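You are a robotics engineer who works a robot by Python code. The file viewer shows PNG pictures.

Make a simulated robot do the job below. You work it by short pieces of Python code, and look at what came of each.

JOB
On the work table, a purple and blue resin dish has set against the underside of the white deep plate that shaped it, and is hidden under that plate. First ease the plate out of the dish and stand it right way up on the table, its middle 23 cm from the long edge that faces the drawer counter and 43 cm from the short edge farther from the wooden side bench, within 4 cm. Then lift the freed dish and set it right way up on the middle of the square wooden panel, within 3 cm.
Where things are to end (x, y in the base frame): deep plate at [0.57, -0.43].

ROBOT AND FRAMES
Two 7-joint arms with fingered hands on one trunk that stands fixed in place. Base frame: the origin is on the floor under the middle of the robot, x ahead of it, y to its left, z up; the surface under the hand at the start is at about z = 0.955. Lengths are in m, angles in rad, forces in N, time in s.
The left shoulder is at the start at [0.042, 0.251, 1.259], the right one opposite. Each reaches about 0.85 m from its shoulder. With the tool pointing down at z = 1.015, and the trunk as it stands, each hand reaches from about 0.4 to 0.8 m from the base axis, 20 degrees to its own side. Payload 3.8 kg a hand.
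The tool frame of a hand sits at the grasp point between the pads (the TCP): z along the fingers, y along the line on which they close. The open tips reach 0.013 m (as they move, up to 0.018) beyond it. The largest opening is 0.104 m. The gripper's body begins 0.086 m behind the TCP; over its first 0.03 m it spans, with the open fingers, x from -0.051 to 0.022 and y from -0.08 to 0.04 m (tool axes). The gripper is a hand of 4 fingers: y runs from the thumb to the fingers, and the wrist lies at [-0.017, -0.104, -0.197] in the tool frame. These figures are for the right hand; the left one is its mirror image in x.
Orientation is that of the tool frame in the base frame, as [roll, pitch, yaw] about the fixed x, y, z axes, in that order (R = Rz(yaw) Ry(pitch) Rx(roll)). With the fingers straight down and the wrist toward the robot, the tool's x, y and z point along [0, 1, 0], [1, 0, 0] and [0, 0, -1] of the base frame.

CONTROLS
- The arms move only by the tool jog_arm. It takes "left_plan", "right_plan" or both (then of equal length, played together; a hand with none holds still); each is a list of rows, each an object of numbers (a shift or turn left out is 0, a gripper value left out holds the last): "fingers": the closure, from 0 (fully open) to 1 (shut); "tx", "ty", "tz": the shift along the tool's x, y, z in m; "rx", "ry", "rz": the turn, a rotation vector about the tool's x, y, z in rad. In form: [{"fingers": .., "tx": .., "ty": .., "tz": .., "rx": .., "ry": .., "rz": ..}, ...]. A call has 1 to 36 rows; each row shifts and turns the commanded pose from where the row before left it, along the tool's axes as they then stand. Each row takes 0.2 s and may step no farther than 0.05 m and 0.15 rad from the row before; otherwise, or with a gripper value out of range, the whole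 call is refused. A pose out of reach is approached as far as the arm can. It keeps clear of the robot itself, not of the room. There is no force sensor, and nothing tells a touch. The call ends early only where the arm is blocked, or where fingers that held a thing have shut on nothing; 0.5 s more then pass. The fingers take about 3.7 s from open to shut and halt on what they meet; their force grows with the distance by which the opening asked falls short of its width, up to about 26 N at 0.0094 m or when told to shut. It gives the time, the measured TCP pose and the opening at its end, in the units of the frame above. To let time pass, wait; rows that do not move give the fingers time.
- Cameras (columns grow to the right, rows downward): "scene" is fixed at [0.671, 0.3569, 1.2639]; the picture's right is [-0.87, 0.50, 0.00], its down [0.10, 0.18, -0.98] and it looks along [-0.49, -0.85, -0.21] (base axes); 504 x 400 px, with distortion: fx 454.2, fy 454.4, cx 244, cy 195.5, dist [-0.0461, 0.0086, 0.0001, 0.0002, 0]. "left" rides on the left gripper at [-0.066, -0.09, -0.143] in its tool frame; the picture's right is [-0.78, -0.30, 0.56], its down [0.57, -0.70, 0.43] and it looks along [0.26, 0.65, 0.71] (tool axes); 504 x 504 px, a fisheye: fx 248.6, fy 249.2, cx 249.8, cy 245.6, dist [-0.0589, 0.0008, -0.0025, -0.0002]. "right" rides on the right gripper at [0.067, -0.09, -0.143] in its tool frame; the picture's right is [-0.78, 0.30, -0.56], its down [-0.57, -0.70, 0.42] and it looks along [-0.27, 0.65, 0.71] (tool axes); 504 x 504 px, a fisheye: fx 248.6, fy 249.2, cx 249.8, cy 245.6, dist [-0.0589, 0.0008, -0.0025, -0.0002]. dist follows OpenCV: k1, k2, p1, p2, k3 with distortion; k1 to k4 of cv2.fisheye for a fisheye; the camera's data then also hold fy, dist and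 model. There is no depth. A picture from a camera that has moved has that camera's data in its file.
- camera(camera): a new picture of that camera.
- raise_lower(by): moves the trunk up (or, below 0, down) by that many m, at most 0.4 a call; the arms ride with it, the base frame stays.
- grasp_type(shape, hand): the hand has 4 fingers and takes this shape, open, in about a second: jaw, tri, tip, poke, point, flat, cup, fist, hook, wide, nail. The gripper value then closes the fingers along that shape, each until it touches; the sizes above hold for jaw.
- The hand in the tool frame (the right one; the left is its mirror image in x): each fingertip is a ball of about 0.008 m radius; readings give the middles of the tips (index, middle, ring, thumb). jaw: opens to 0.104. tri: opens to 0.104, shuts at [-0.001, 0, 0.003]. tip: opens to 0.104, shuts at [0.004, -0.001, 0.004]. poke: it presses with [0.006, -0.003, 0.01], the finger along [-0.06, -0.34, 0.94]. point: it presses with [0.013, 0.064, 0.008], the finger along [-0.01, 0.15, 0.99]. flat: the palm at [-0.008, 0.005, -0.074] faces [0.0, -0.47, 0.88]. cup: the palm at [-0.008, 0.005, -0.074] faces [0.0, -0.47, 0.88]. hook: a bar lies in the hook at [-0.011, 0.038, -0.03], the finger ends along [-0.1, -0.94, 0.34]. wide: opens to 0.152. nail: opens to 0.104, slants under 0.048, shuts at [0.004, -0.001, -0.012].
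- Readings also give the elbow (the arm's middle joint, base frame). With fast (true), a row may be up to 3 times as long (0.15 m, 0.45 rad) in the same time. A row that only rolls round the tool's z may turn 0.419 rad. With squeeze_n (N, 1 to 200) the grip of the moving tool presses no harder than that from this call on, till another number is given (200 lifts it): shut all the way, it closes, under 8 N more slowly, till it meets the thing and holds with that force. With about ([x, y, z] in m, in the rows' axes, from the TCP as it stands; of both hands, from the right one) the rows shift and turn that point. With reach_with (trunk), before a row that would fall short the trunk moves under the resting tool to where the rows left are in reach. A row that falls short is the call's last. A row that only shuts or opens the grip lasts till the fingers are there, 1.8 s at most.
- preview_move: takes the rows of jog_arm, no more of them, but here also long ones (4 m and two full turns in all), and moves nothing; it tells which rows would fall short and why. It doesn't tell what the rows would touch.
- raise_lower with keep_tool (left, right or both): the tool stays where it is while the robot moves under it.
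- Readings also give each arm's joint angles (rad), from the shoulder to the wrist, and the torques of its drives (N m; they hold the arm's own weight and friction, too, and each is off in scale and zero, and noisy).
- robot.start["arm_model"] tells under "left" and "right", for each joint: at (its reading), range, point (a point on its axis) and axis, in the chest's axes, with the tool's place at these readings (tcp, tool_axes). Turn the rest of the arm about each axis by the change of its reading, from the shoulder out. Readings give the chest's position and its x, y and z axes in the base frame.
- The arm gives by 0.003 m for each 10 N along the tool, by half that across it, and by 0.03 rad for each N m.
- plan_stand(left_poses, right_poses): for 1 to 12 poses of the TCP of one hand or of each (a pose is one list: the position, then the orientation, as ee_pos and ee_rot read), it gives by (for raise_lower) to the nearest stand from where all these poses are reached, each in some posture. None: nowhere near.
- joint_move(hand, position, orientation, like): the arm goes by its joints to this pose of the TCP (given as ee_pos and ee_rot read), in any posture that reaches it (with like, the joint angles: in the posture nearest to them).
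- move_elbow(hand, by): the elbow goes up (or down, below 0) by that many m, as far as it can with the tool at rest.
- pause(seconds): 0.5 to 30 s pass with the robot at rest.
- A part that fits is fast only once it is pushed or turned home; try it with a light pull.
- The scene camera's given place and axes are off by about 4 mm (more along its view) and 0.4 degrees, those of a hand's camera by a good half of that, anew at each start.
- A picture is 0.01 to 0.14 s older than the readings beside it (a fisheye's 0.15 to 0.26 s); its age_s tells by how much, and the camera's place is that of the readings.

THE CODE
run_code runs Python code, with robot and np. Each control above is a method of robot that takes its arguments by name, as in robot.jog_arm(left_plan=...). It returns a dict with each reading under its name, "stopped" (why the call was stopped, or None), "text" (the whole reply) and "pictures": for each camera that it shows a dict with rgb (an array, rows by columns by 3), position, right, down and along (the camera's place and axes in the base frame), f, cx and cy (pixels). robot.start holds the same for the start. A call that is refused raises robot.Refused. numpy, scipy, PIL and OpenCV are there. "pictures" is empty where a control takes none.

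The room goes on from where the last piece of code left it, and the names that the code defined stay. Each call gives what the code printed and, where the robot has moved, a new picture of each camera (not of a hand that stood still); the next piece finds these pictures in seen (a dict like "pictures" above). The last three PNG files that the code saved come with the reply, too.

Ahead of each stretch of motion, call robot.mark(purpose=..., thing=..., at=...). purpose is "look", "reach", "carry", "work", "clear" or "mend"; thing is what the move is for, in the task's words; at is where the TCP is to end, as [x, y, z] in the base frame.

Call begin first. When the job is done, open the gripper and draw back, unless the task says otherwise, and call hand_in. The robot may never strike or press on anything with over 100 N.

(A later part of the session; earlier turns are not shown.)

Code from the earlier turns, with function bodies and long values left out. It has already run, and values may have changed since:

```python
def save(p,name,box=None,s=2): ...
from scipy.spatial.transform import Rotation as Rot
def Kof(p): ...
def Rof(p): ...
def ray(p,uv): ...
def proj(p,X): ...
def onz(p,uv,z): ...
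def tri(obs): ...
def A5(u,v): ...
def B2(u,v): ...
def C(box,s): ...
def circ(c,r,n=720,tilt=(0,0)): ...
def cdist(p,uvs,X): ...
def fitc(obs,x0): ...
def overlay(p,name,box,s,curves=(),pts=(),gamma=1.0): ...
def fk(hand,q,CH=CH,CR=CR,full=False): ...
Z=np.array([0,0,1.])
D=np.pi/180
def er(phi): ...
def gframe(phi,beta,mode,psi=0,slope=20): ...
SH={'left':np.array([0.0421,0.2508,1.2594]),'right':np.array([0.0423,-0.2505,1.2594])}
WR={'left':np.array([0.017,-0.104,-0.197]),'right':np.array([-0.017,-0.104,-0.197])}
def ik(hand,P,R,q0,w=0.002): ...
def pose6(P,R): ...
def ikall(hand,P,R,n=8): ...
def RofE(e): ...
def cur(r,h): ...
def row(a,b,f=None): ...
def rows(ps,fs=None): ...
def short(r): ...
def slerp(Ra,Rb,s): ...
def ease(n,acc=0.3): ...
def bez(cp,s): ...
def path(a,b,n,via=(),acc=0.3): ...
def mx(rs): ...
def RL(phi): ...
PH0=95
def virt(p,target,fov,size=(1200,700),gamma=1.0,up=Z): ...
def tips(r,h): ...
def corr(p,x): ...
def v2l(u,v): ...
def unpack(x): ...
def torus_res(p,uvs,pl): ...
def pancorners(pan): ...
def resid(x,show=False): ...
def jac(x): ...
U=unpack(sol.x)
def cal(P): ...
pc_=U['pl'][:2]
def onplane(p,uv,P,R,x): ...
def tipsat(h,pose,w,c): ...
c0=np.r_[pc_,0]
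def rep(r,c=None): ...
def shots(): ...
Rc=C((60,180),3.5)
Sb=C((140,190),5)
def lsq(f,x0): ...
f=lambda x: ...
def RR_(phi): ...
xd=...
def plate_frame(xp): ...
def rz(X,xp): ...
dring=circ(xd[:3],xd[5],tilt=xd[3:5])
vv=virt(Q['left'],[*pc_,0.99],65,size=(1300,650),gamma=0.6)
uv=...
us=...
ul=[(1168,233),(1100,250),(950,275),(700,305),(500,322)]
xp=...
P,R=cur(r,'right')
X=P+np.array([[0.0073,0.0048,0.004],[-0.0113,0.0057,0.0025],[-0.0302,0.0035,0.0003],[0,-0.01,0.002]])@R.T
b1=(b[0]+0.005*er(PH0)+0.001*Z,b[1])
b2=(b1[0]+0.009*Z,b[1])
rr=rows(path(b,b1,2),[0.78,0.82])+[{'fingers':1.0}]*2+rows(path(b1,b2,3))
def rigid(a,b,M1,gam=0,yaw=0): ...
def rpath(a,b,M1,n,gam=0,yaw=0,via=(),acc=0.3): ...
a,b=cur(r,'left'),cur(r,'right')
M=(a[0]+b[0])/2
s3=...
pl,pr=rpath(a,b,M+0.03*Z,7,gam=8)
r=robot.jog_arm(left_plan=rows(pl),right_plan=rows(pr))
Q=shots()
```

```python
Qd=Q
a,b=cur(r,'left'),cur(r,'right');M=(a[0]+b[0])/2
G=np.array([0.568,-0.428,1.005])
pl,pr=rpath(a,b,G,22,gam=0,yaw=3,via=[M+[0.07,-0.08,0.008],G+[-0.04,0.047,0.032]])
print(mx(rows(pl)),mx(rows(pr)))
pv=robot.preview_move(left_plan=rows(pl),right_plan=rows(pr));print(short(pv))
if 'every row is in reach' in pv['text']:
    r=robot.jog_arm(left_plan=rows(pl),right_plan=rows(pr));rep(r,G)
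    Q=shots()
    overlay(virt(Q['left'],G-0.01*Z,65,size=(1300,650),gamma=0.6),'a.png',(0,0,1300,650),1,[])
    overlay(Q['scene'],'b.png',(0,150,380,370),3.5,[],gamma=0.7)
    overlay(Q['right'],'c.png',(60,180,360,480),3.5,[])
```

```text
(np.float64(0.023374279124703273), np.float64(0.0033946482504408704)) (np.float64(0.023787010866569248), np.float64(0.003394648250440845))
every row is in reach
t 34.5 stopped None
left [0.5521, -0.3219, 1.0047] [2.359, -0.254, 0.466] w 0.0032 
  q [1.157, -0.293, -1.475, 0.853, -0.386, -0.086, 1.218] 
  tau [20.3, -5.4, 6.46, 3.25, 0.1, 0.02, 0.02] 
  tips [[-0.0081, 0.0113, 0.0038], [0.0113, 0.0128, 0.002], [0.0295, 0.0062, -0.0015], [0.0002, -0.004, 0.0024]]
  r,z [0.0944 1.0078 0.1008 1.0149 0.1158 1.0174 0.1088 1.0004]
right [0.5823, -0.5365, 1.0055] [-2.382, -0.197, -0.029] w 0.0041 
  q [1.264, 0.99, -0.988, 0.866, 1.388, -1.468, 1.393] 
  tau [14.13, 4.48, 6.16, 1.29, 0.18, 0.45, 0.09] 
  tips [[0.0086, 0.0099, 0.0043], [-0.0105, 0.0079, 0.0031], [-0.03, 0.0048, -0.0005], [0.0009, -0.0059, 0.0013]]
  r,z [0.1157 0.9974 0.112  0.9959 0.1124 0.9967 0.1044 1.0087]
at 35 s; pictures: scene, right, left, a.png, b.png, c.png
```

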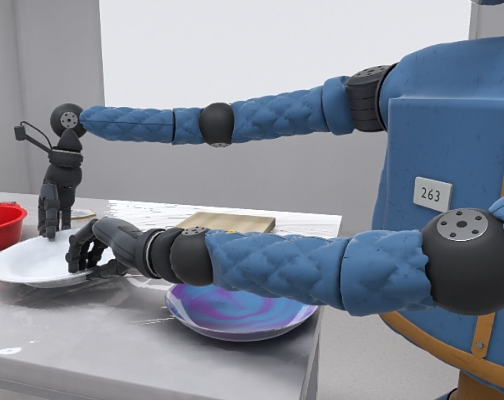

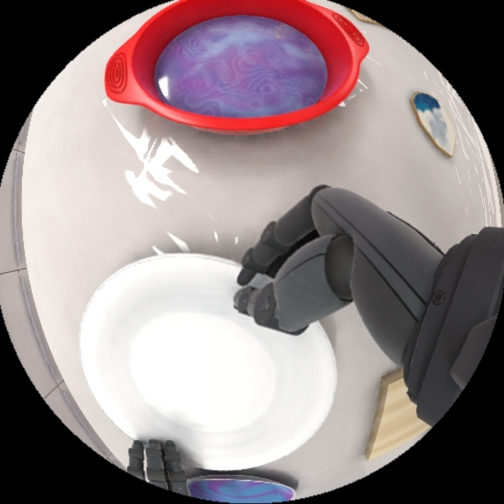

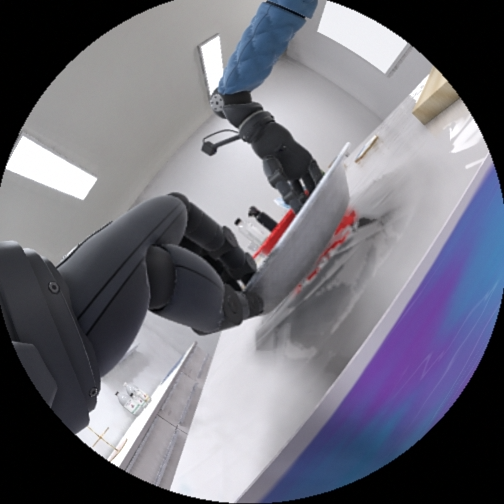

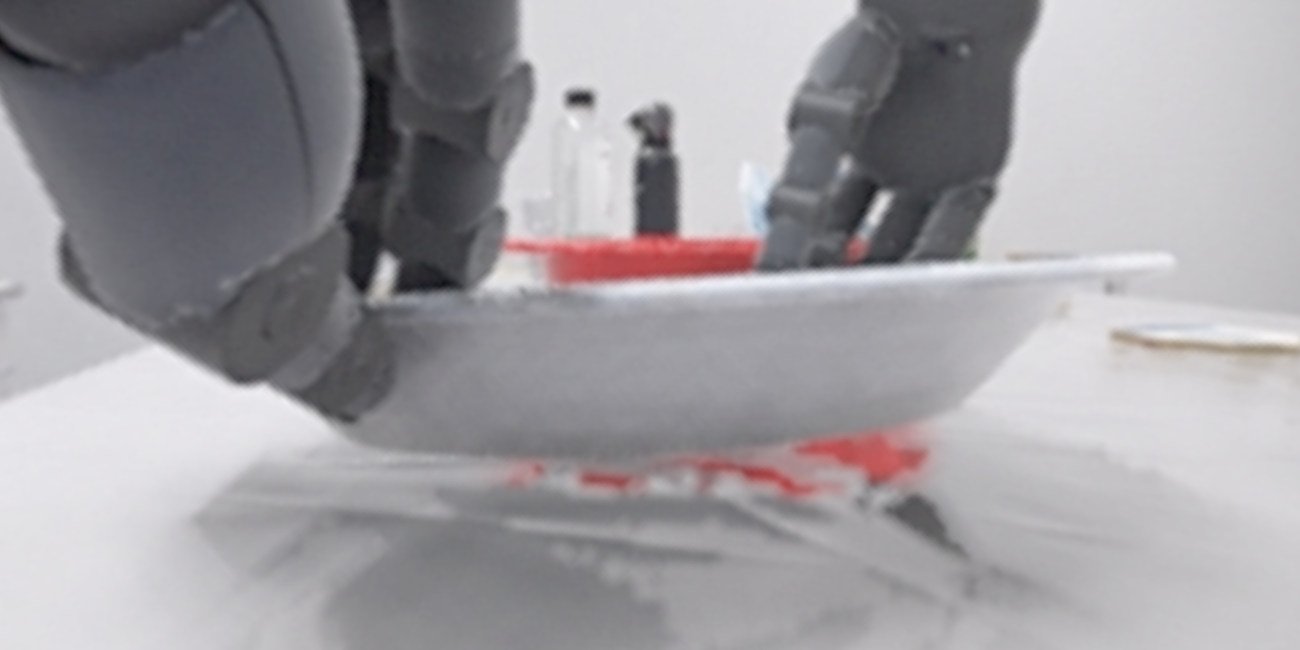

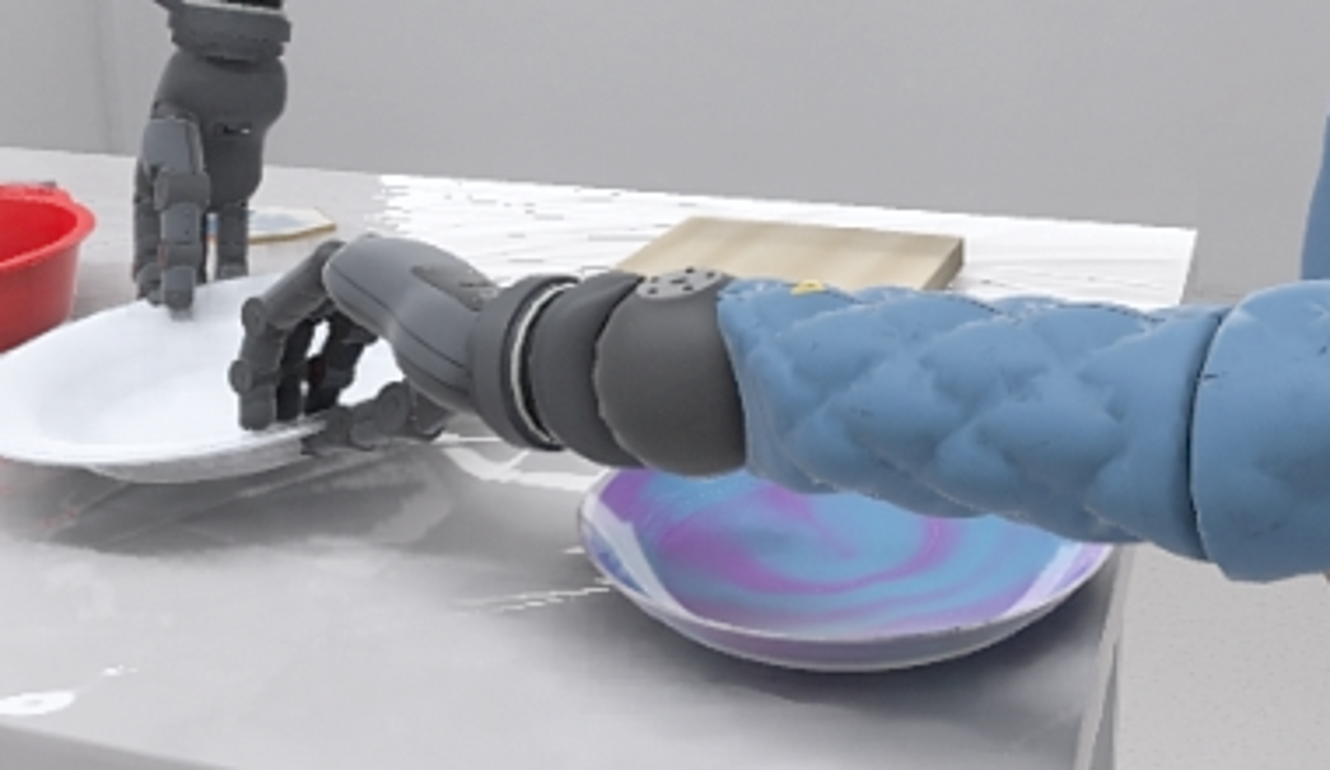

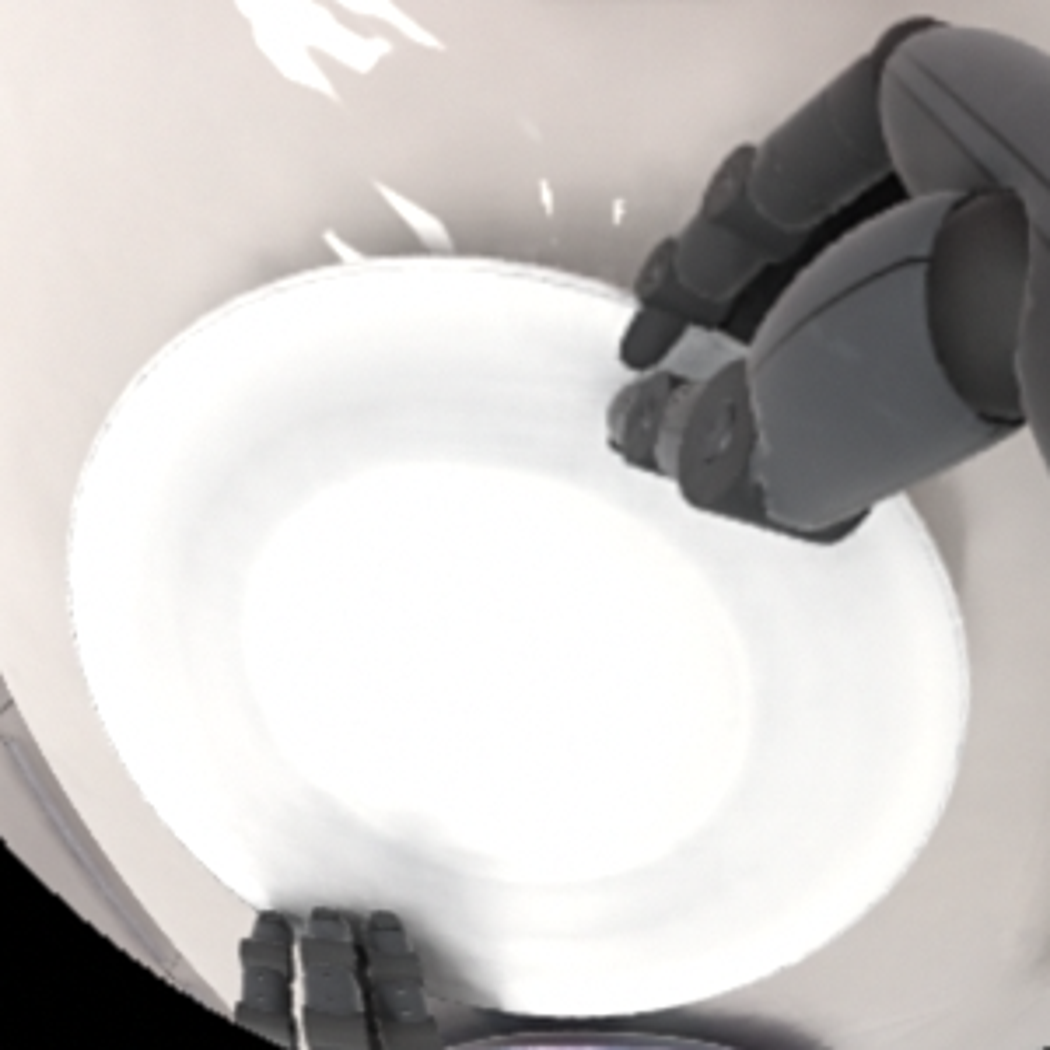

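```python
uv=[Rc(*a) for a in [(68,570),(85,460),(140,365),(230,295),(330,263),(430,255),(530,265),(620,290),(915,505),(955,590),(971,690),(950,790),(890,895),(790,972),(680,1008),(580,1016),(220,868),(140,780),(85,675)]]
vv=virt(Q['left'],G-0.01*Z,65,size=(1300,650),gamma=0.6);ul=[(1176,261),(1000,275),(800,287),(600,300),(420,308)]
xp=lsq(lambda x:np.r_[cdist(Q['right'],uv,circ(x[:3],0.1256,tilt=x[3:])),cdist(vv,ul,circ(x[:3],0.1256,tilt=x[3:]))/4],[0.568,-0.428,1.007,-0.07,0.0])
a,b=cur(r,'left'),cur(r,'right');M=(a[0]+b[0])/2
dz=float(np.clip(xp[2]-0.9895,0.014,0.019));print(dz)
pl,pr=rpath(a,b,M-dz*Z,5)
r=robot.jog_arm(left_plan=rows(pl),right_plan=rows(pr));rep(r,G)
robot.mark(purpose='clear',thing='white deep plate',at=[0.40,0.03,1.06])
r=robot.jog_arm(left_plan=[{'fingers':0.76}],right_plan=[{'fingers':0.76}]);rep(r,G)
Q=shots()
overlay(virt(Q['left'],G-0.02*Z,65,size=(1300,650),gamma=0.6),'a.png',(0,0,1300,650),1,[circ([0.57,-0.43,0.989],0.1256)])
overlay(Q['scene'],'b.png',(0,150,380,370),3.5,[],gamma=0.7)
overlay(Q['right'],'c.png',(60,180,360,480),3.5,[circ([0.57,-0.43,0.989],0.1256)])
```

```text
[ 0.5658 -0.4286  1.0067 -0.0744 -0.0018] [-0.  -0.1 -0.6 -1.  -0.4 -0.1 -0.   0.3 -0.3  0.1  0.4  1.  -1.  -2.2 -1.9 -1.3  1.2  0.4 -0.4 -1.1 -0.7 -0.1 -0.3  0.3]
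0.01719794076684833
t 36.0 stopped None
left [0.5532, -0.3205, 0.9882] [2.359, -0.251, 0.471] w 0.0042 
  q [1.096, -0.318, -1.412, 0.796, -0.442, -0.051, 1.176] 
  tau [19.25, -5.22, 5.88, 2.55, 0.21, -0.13, 0.12] 
  tips [[-0.0081, 0.0113, 0.0038], [0.0115, 0.0127, 0.0031], [0.0297, 0.0067, -0.0003], [0.0004, -0.0056, 0.0022]]
  r,z [0.0955 0.9913 0.1018 0.9976 0.1166 1.0004 0.1114 0.983 ]
right [0.5837, -0.5355, 0.9892] [-2.38, -0.2, -0.029] w 0.0041 
  q [1.236, 0.977, -0.984, 0.845, 1.389, -1.435, 1.377] 
  tau [13.08, 5.45, 5.16, 0.85, -0.32, 0.72, 0.17] 
  tips [[0.0086, 0.0099, 0.0043], [-0.0105, 0.0079, 0.0031], [-0.03, 0.0048, -0.0005], [0.0009, -0.0059, 0.0013]]
  r,z [0.115  0.9812 0.111  0.9796 0.1113 0.9803 0.1036 0.9924]
t 38.1 stopped None
left [0.5532, -0.3201, 0.9887] [2.36, -0.251, 0.475] w 0.0261 
  q [1.101, -0.312, -1.421, 0.806, -0.435, -0.056, 1.18] 
  tau [20.38, -6.24, 5.25, 3.39, 0.21, 0.16, 0.15] 
  tips [[-0.0092, 0.0206, 0.004], [0.0107, 0.0209, 0.0028], [0.0309, 0.0201, -0.0002], [-0.0005, -0.02, 0.0026]]
  r,z [0.0887 0.9977 0.0962 1.0037 0.1085 1.0102 0.1217 0.9731]
right [0.5843, -0.5363, 0.9884] [-2.383, -0.199, -0.028] w 0.0252 
  q [1.232, 0.979, -0.984, 0.85, 1.388, -1.433, 1.379] 
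  tau [14.03, 4.61, 5.93, 0.9, 0.09, 0.42, 0.13] 
  tips [[0.009, 0.0198, 0.0039], [-0.012, 0.0195, 0.0042], [-0.0308, 0.0197, 0.0005], [-0.0002, -0.0221, 0.0033]]
  r,z [0.1235 0.9741 0.1196 0.9699 0.122  0.9687 0.091  1.0009]
at 38 s; pictures: scene, right, left, a.png, b.png, c.png
```

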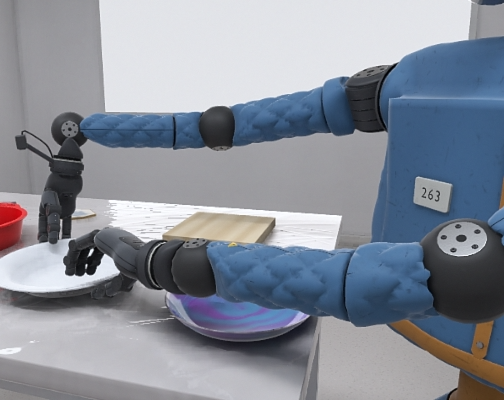

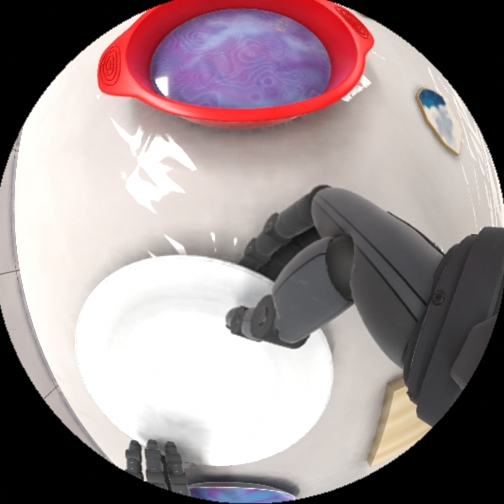

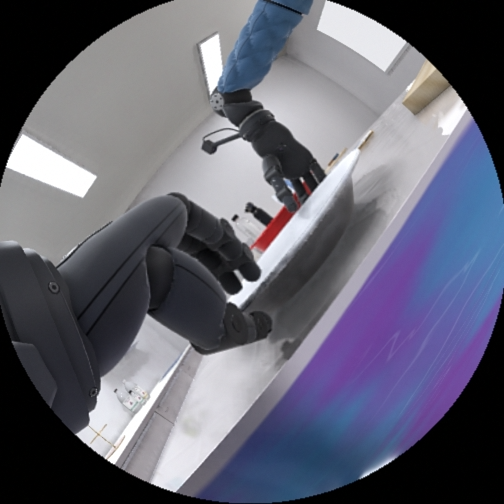

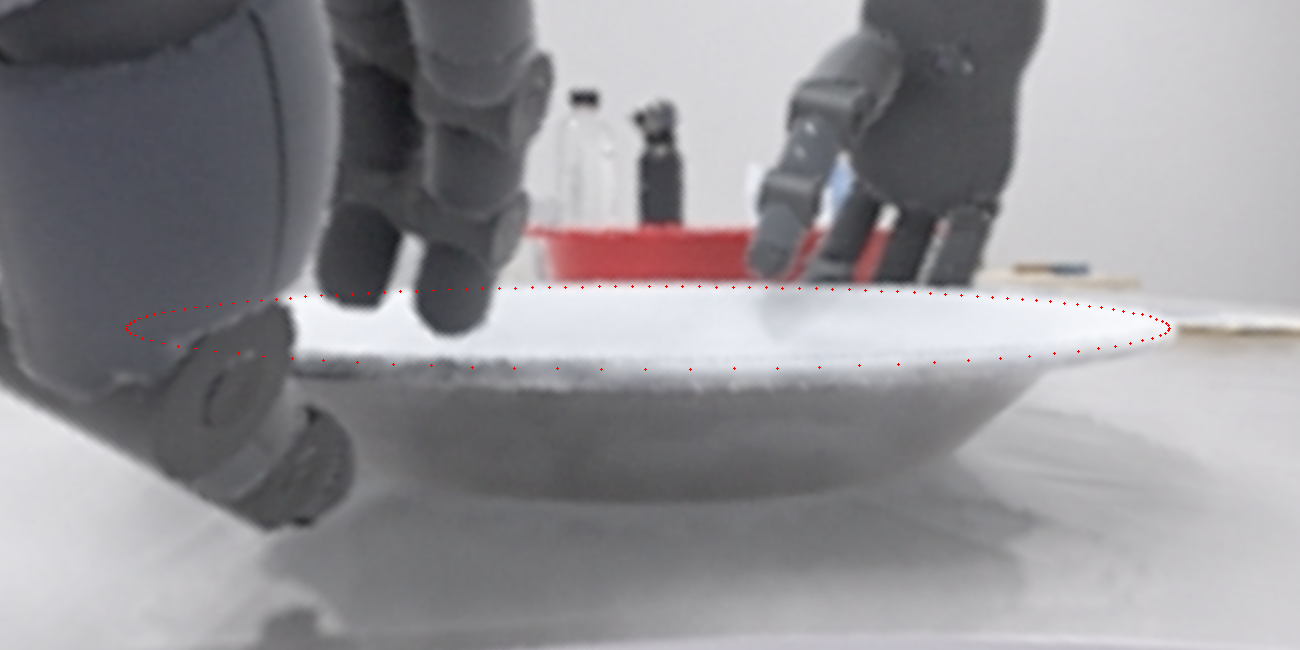

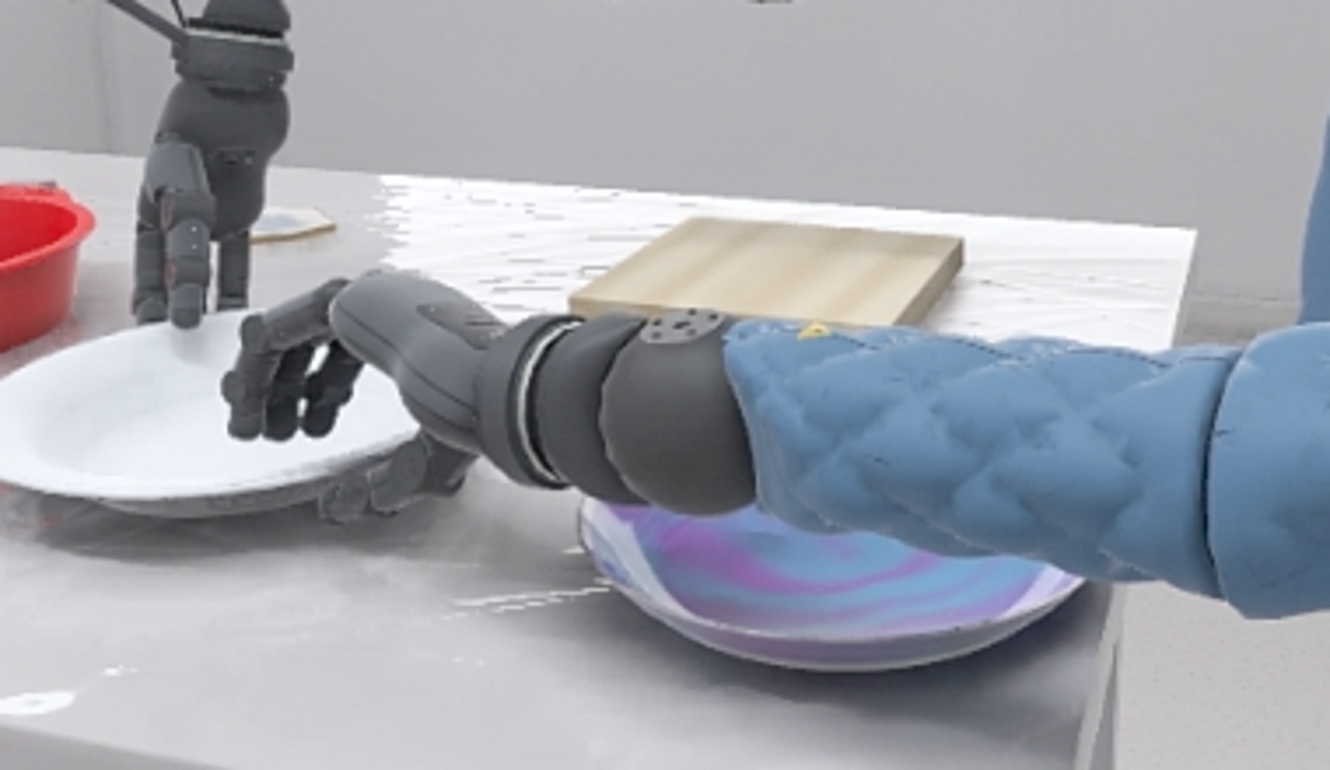

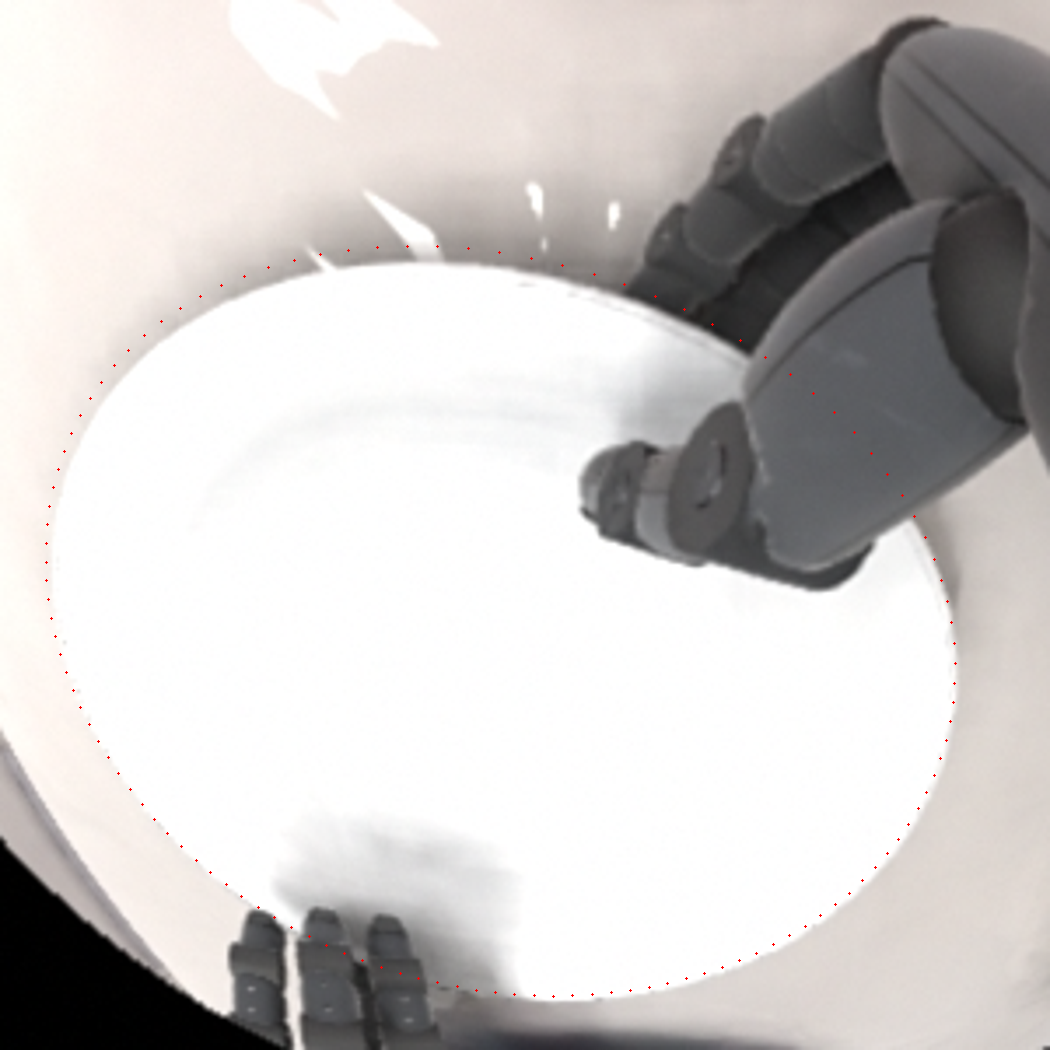

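```python
vv=virt(Qd['left'],[*pc_,1.0],65,size=(1300,650),gamma=0.6);Sc=C((140,180),5)
dl=[(162,452),(185,412),(250,375),(330,352),(870,343),(950,372),(1005,405),(1027,445),(1005,485),(920,528),(780,557),(600,569),(450,563),(300,537),(200,497)]
ds=[Sc(*a) for a in [(127,600),(140,555),(160,668),(240,720),(350,752),(500,765),(650,752),(780,712),(865,655),(900,590),(890,558)]]
xd=lsq(lambda x:np.r_[cdist(vv,dl,circ(x[:3],x[3]))/4,cdist(Qd['scene'],ds,circ(x[:3],x[3]))],[0.369,-0.18,0.981,0.11])
cd=np.r_[xd[:2],0];cp=np.r_[U['pan'][:2],0]
PHs,PHe,PSI=295,312,-24
Rg_=gframe(PHs,38,'fu',PSI,slope=45)
def closed(P,R,y=(0.007,0.007,0.006,-0.008)):
    X=P+np.array([[0.008,y[0],0.004],[-0.011,y[1],0.003],[-0.030,y[2],0.0],[0,y[3],0.002]])@R.T;return X
def rz0(X,c): return np.c_[np.linalg.norm(X[:,:2]-c[:2],axis=1),X[:,2]]
for be,ps,sl in ((38,-24,45),(38,-24,20),(38,-24,0),(38,-15,45),(34,-24,30)):
    R=gframe(PHs,be,'fu',ps,slope=sl);P=cd+0.103*er(PHs)+0.978*Z;X=rz0(closed(P,R),cd)
    s_=(X-[xd[3],xd[2]])@np.array([[np.cos(45*D),-np.sin(45*D)],[np.sin(45*D),np.cos(45*D)]])
    print(be,ps,sl,'r,z',X.ravel(),' along,normal',s_.ravel(),'ring DIP z',(P+R@[-0.033,0.025,-0.0126])[2].round(4))
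overlay(Q['scene'],'a.png',(150,260,340,360),6,[circ(xd[:3],xd[3])])
```

```text
[ 0.3682 -0.1801  0.9808  0.1105] [-0.6 -0.1  0.   0.4 -0.3  1.   1.5  0.7 -0.7 -1.  -0.4  0.1  0.2  0.6  0.5 -0.3 -0.3 -0.3 -0.4 -0.   0.5  0.8  1.3  1.1 -1.4 -1.4]
38 -24 45 r,z [0.1072 0.9726 0.1024 0.9677 0.1018 0.9647 0.0966 0.9831]  along,normal [-0.0082 -0.0035 -0.015  -0.0036 -0.0176 -0.0053 -0.0082  0.0114] ring DIP z 0.956
38 -24 20 r,z [0.1076 0.9712 0.1013 0.9691 0.0992 0.969  0.0969 0.9832]  along,normal [-0.0088 -0.0048 -0.0148 -0.0018 -0.0163 -0.0004 -0.0079  0.0113] ring DIP z 0.9609
38 -24 0 r,z [0.1075 0.97   0.1009 0.9706 0.0985 0.9733 0.0971 0.9831]  along,normal [-0.0097 -0.0056 -0.014  -0.0004 -0.0138  0.0031 -0.0079  0.011 ] ring DIP z 0.9661
38 -15 45 r,z [0.1061 0.9716 0.1035 0.9687 0.1052 0.9678 0.0965 0.9831]  along,normal [-0.0096 -0.0035 -0.0135 -0.0036 -0.0129 -0.0055 -0.0083  0.0114] ring DIP z 0.9598
34 -24 30 r,z [0.107  0.9717 0.1011 0.9684 0.0996 0.9669 0.0971 0.9836]  along,normal [-0.0089 -0.004  -0.0154 -0.0022 -0.0175 -0.0022 -0.0075  0.0114] ring DIP z 0.957
at 38 s; pictures: a.png
```

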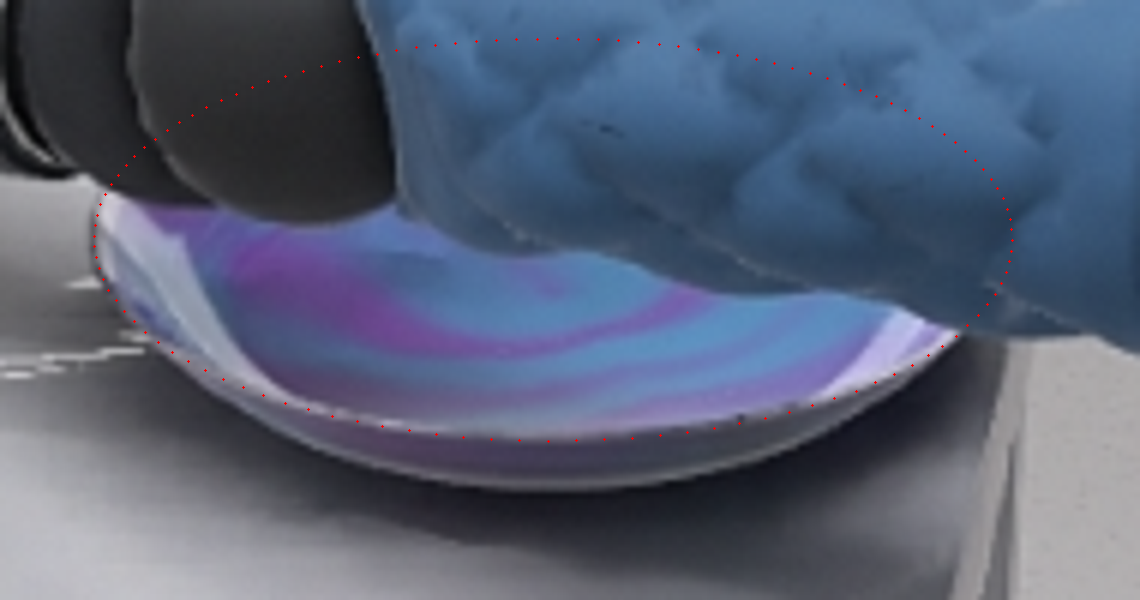

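```python
PHs,PHe,PSI=280,320,-20
Rg_=gframe(PHs,48,'fu',PSI,slope=28);Pg=cd+0.1025*er(PHs)+0.9755*Z
def alongn(X): return (rz0(X,cd)-[xd[3],xd[2]])@np.array([[np.cos(47*D),-np.sin(47*D)],[np.sin(47*D),np.cos(47*D)]])
print(rz0(closed(Pg,Rg_),cd).ravel(),alongn(closed(Pg,Rg_)).ravel())
a,b=cur(r,'left'),cur(r,'right')
eo=er(100);er_=er(268)
a1=(a[0]+0.035*eo+0.05*Z,a[1]);b1=(b[0]+0.022*er_+0.05*Z,b[1])
pl1=path(a,a1,7,via=[a[0]+0.032*eo,a[0]+0.035*eo+0.012*Z]);pr1=path(b,b1,7,via=[b[0]+0.031*er_,b[0]+0.028*er_+0.012*Z])
cpl=np.array([0.567,-0.427,0])
for h,pp in (('left',pl1),('right',pr1)):
    for P,R in pp: print(h,rz0(P+np.array(r[h+'_fingertips'])@R.T,cpl).ravel())
a2=(np.array([0.41,0.03,1.06]),gframe(88,49,'tu',20))
b2=(Pg+0.016*er(PHs)+0.027*Z,Rg_)
pl2=path(a1,a2,13,via=[a1[0]+[-0.01,0.08,0.04]]);pr2=path(b1,b2,13,via=[b1[0]+[-0.04,0.04,0.03],b2[0]+0.03*er(PHs)+0.08*Z])
print(mx(rows(pl2)),mx(rows(pr2)))
for P,R in pr2[5:]: print(P,rz0(P+np.array([[0.009,0.02,0.004],[0.012,0.045,-0.038],[0,-0.02,0.003]])@R.T,cpl).ravel())
Re_=gframe(PHe,24,'fu',PSI,slope=28);Pe=cp+0.1025*er(PHe)+0.998*Z
ex=[(Pg,Rg_),(Pg+0.05*Z,gframe(PHs,24,'fu',PSI,slope=28)),(Pe+0.04*Z,Re_),(Pe,Re_),(Pe+0.03*er(PHe)+0.02*Z,Re_)]
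print(short(robot.preview_move(left_plan=rows(pl1+pl2[1:]+[a2]*5),right_plan=rows(pr1+pr2[1:]+ex))))
```

```text
[0.1078 0.9692 0.1029 0.9668 0.102  0.9666 0.0955 0.9795] [-0.0104 -0.006  -0.0154 -0.004  -0.0162 -0.0035 -0.0112  0.01  ]
left [0.0875 0.9977 0.0952 1.0037 0.1076 1.0102 0.1206 0.9731]
left [0.092  0.9978 0.0996 1.0038 0.1119 1.0103 0.1251 0.9732]
left [0.1031 0.9992 0.1106 1.0052 0.1225 1.0117 0.1361 0.9746]
left [0.1136 1.0043 0.121  1.0103 0.1326 1.0168 0.1467 0.9797]
left [0.1195 1.0138 0.1268 1.0198 0.1383 1.0263 0.1525 0.9892]
left [0.122  1.0284 0.1293 1.0344 0.1407 1.0409 0.1551 1.0038]
left [0.1225 1.0424 0.1298 1.0483 0.1412 1.0549 0.1556 1.0178]
left [0.1225 1.0477 0.1298 1.0537 0.1412 1.0602 0.1556 1.0231]
right [0.1247 0.9741 0.1206 0.9699 0.1229 0.9687 0.0922 1.0009]
right [0.1289 0.9741 0.1249 0.97   0.1272 0.9688 0.0964 1.001 ]
right [0.1387 0.9755 0.135  0.9714 0.1374 0.9701 0.1064 1.0024]
right [0.1469 0.9806 0.1433 0.9765 0.1457 0.9753 0.1146 1.0075]
right [0.1498 0.9902 0.1463 0.986  0.1487 0.9848 0.1175 1.017 ]
right [0.1489 1.0048 0.1454 1.0006 0.1478 0.9994 0.1167 1.0316]
right [0.1469 1.0187 0.1434 1.0145 0.1458 1.0133 0.1146 1.0456]
right [0.1461 1.0241 0.1425 1.0199 0.1449 1.0187 0.1138 1.0509]
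(np.float64(0.047003718222008675), np.float64(0.024429909575172493)) (np.float64(0.04680985579264348), np.float64(0.012614074018494839))
[ 0.5159 -0.4787  1.0603] [0.0756 1.0456 0.119  1.0591 0.0628 1.0717]
[ 0.4874 -0.4423  1.0621] [0.0741 1.0474 0.1037 1.0609 0.0804 1.0735]
[ 0.4591 -0.405   1.0603] [0.0976 1.0455 0.1075 1.0591 0.1151 1.0717]
[ 0.4331 -0.3694  1.0542] [0.1312 1.0393 0.1274 1.0529 0.1534 1.0656]
[ 0.4114 -0.3379  1.0431] [0.164  1.0282 0.1527 1.0418 0.1882 1.0546]
[ 0.3972 -0.3152  1.0285] [0.1877 1.0136 0.1727 1.0272 0.2128 1.04  ]
[ 0.391  -0.3033  1.0151] [0.1995 1.0002 0.1828 1.0138 0.2249 1.0266]
[ 0.3891 -0.2981  1.0058] [0.204  0.9908 0.1867 1.0044 0.2296 1.0173]
[ 0.3888 -0.2968  1.0025] [0.205  0.9875 0.1876 1.0011 0.2306 1.0139]
every row is in reach
at 38 s; pictures: scene
```

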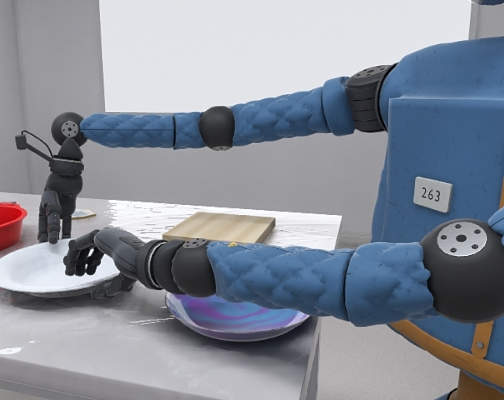

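```python
robot.mark(purpose='clear',thing='white deep plate',at=list(map(float,b1[0])))
r=robot.jog_arm(left_plan=rows(pl1),right_plan=rows(pr1));print(r['stopped'])
if not r['stopped']:
    a1,b1=cur(r,'left'),cur(r,'right')
    pl2=path(a1,a2,15,via=[a1[0]+[-0.01,0.08,0.04]]);pr2=path(b1,b2,15,via=[b1[0]+[-0.04,0.04,0.03],b2[0]+0.03*er(PHs)+0.08*Z])
    robot.mark(purpose='reach',thing='resin dish',at=list(map(float,Pg)))
    r=robot.jog_arm(left_plan=rows(pl2,np.linspace(0.72,0,15)),right_plan=rows(pr2))
rep(r,cd);print(b2[0])
Q=shots();dring=circ(xd[:3],xd[3]);pring=circ([0.57,-0.43,0.989],0.1256)
overlay(virt(Q['left'],cd+0.99*Z,55,size=(1300,750),gamma=0.7),'a.png',(0,0,1300,750),1,[dring,pring],list(tips(r,'right')))
overlay(Q['scene'],'b.png',(0,180,350,360),4,[dring,pring],list(tips(r,'right')),gamma=0.7)
overlay(Q['right'],'c.png',(60,180,360,480),3.5,[dring],list(tips(r,'right')))
```

```text
None
t 43.8 stopped None
left [0.4094, 0.0308, 1.0589] [2.409, -0.125, 0.291] w 0.1035 
  q [1.367, 0.977, -1.698, 2.197, -0.108, -0.005, 1.227] 
  tau [15.15, 1.74, 8.68, 1.53, 0.16, 0.2, 0.03] 
  tips [[-0.0121, 0.0574, 0.0031], [0.0111, 0.0599, 0.0042], [0.0353, 0.0595, -0.0003], [-0.0003, -0.0595, 0.0007]]
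  r,z [0.1677 1.0932 0.1781 1.0969 0.1956 1.103  0.2563 1.0189]
right [0.3889, -0.2993, 1.0039] [-2.381, -0.155, -0.131] w 0.0252 
  q [0.974, 1.391, -1.03, 2.306, 1.347, -1.384, 2.583] 
  tau [7.46, 4.82, 7.14, -0.05, -0.14, 0.32, 0.08] 
  tips [[0.009, 0.0198, 0.0039], [-0.012, 0.0195, 0.0042], [-0.0308, 0.0197, 0.0005], [-0.0002, -0.0221, 0.0033]]
  r,z [0.1357 0.989  0.1295 0.9858 0.1296 0.9854 0.1029 1.0166]
[ 0.3888 -0.2968  1.0025]
at 44 s; pictures: scene, right, left, a.png, b.png, c.png
```

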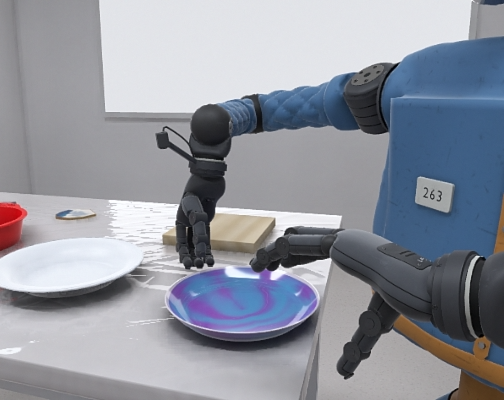

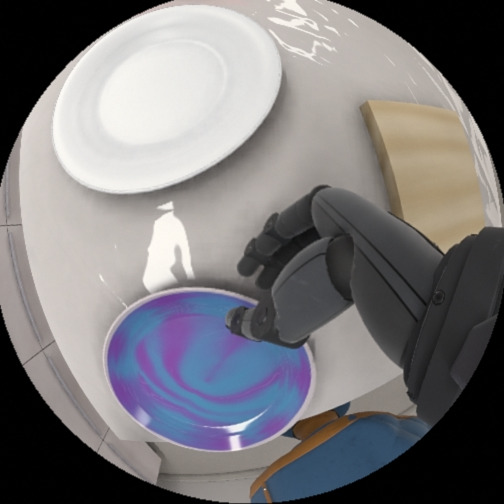

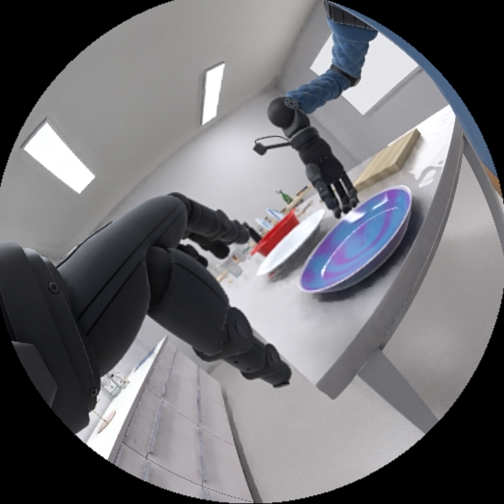

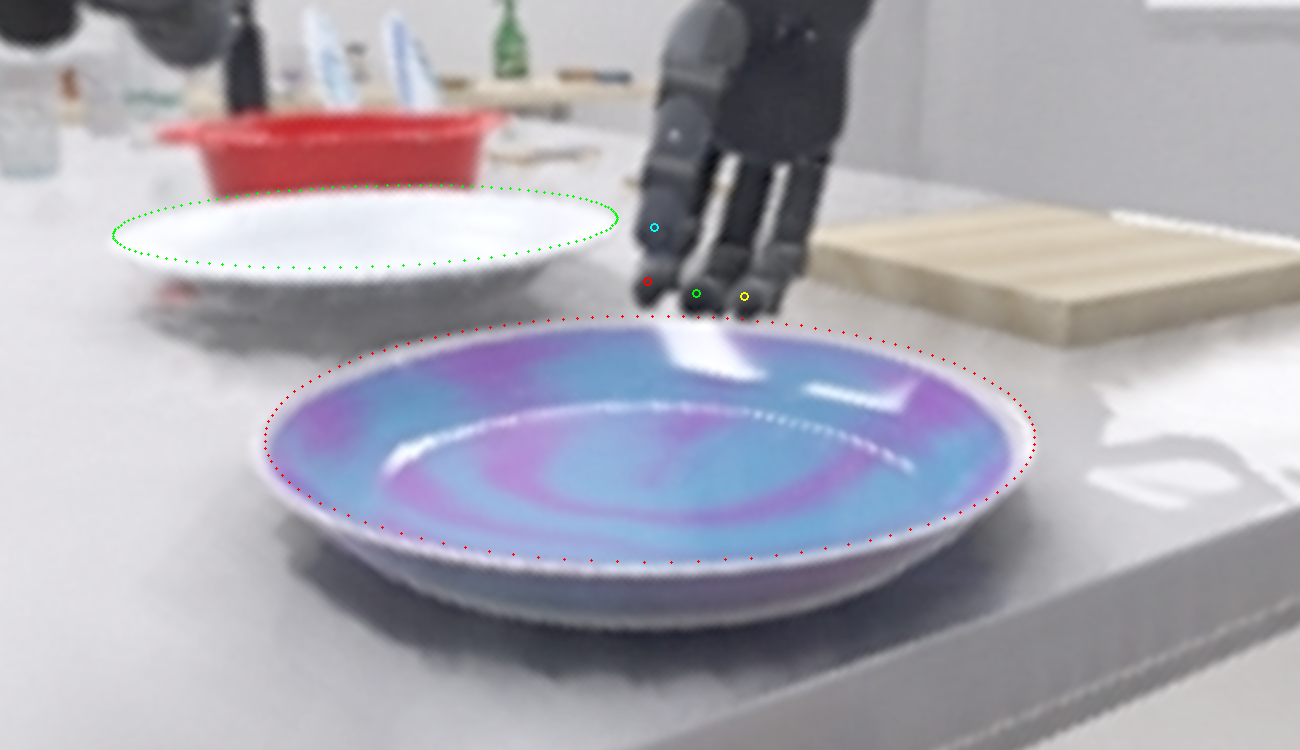

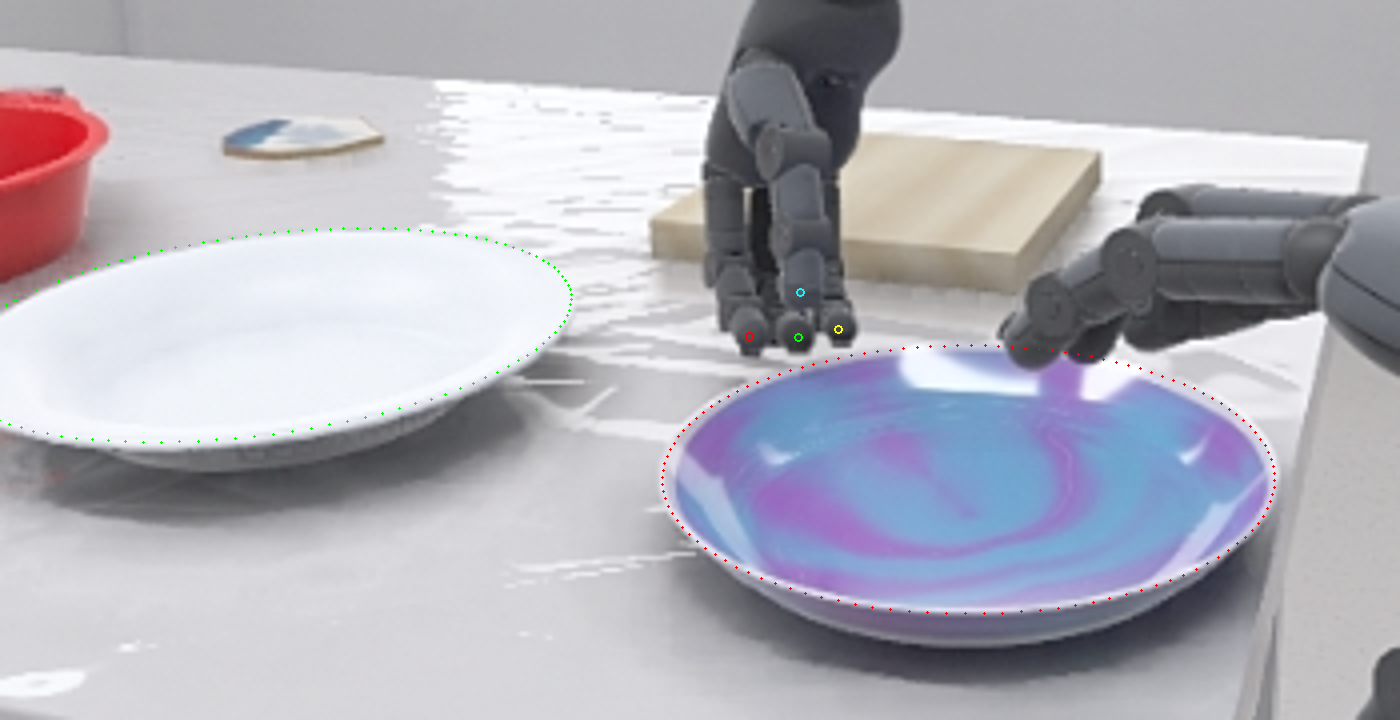

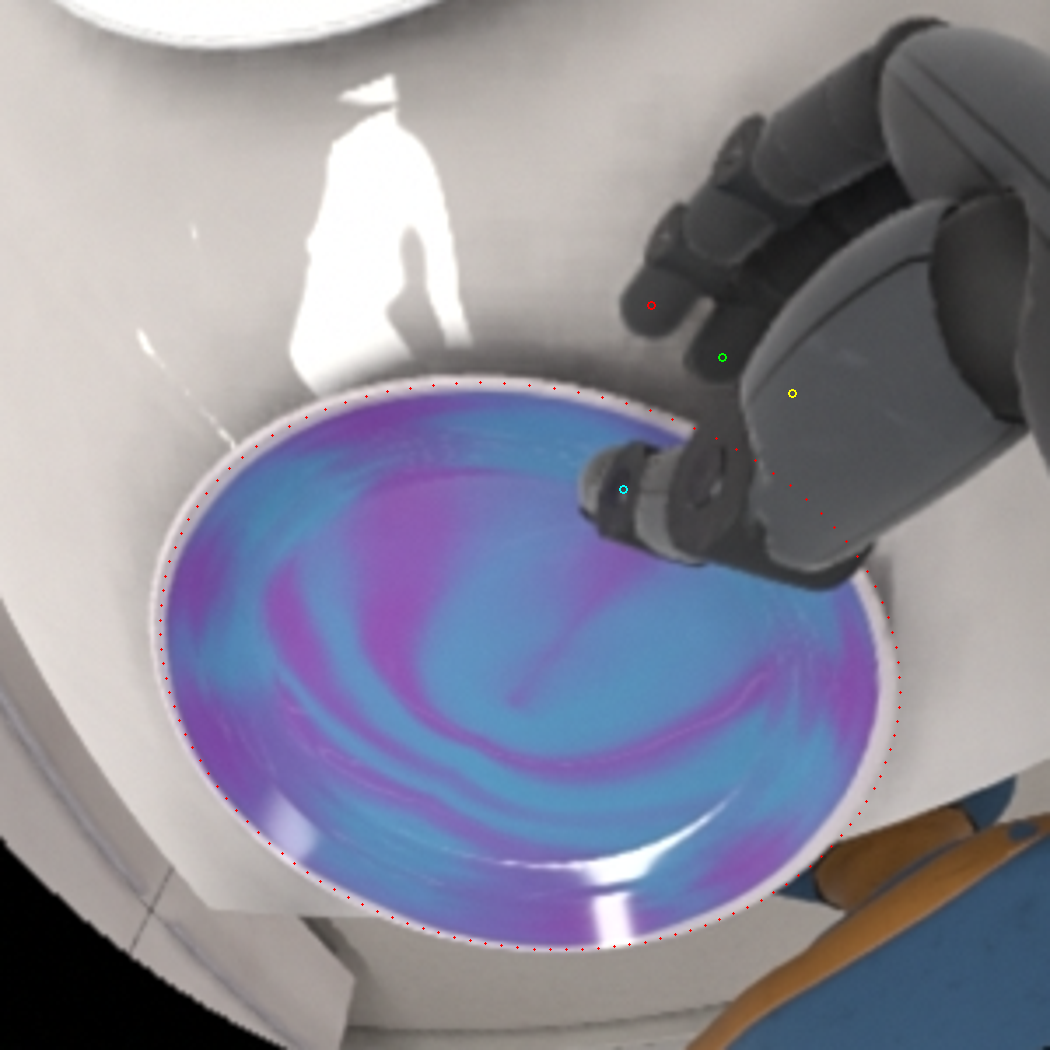

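```python
b=cur(r,'right');b=(0.7*b[0]+0.3*b2[0],b[1])
Pg=cd+0.1055*er(PHs)+0.9765*Z;Pa=Pg-0.007*Rg_[:,1]
pp=path(b,(Pa,Rg_),6,via=[Pa+0.011*er(PHs)+0.007*Z])
for P,R in pp: print(rz0(closed(P,R,(0.018,0.018,0.018,-0.019)),cd).ravel())
rr=rows(pp,[0.81]*6)+rows(path((Pa,Rg_),(Pg,Rg_),3),[1.0]*3)+[{'fingers':1.0}]*4
r=robot.jog_arm(right_plan=rr,squeeze_n=24);rep(r,cd);print(Pg,alongn(tips(r,'right')).ravel())
Q=shots()
overlay(virt(Q['left'],cd+0.99*Z,55,size=(1300,750),gamma=0.7),'a.png',(0,0,1300,750),1,[dring],list(tips(r,'right')))
overlay(Q['scene'],'b.png',(130,190,350,360),5,[dring],[],gamma=0.7)
overlay(Q['right'],'c.png',(60,180,360,480),3.5,[dring],list(tips(r,'right')))
```

```text
[0.1333 0.9896 0.1286 0.9874 0.128  0.9866 0.1053 1.015 ]
[0.1321 0.9876 0.1275 0.9854 0.1269 0.9846 0.1041 1.013 ]
[0.1286 0.9822 0.1238 0.9799 0.1232 0.9791 0.1005 1.0075]
[0.124  0.9765 0.1193 0.9742 0.1187 0.9733 0.0959 1.0018]
[0.1193 0.9717 0.1144 0.9694 0.114  0.9685 0.0911 0.997 ]
[0.1151 0.9684 0.1103 0.9661 0.1099 0.9652 0.0869 0.9937]
[0.1137 0.9675 0.1088 0.9651 0.1085 0.9642 0.0855 0.9927]
t 46.5 stopped None
left [0.4093, 0.031, 1.0589] [2.408, -0.124, 0.292] w 0.1035 
  q [1.367, 0.977, -1.698, 2.197, -0.108, -0.005, 1.227] 
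  tau [15.68, 1.9, 8.39, 1.93, 0.18, 0.17, 0.02] 
  tips [[-0.0121, 0.0574, 0.0031], [0.0111, 0.0599, 0.0042], [0.0353, 0.0595, -0.0003], [-0.0003, -0.0595, 0.0007]]
  r,z [0.1679 1.0933 0.1784 1.097  0.1959 1.103  0.2565 1.0188]
right [0.3847, -0.2866, 0.9762] [-2.382, -0.163, -0.138] w 0.0 
  q [0.918, 1.349, -1.068, 2.316, 1.241, -1.347, 2.646] 
  tau [6.67, 5.88, 6.0, 0.25, -0.33, 0.16, 0.2] 
  tips [[0.0063, 0.0053, 0.0032], [-0.0113, 0.0056, 0.0034], [-0.0302, 0.0053, 0.0014], [0.0002, -0.0081, 0.0026]]
  r,z [0.1116 0.9713 0.107  0.9681 0.1061 0.9667 0.1003 0.9799]
[ 0.3865 -0.284   0.9765] [-0.0062 -0.0073 -0.0117 -0.0061 -0.0133 -0.0065 -0.0076  0.0067]
at 47 s; pictures: scene, right, a.png, b.png, c.png
```

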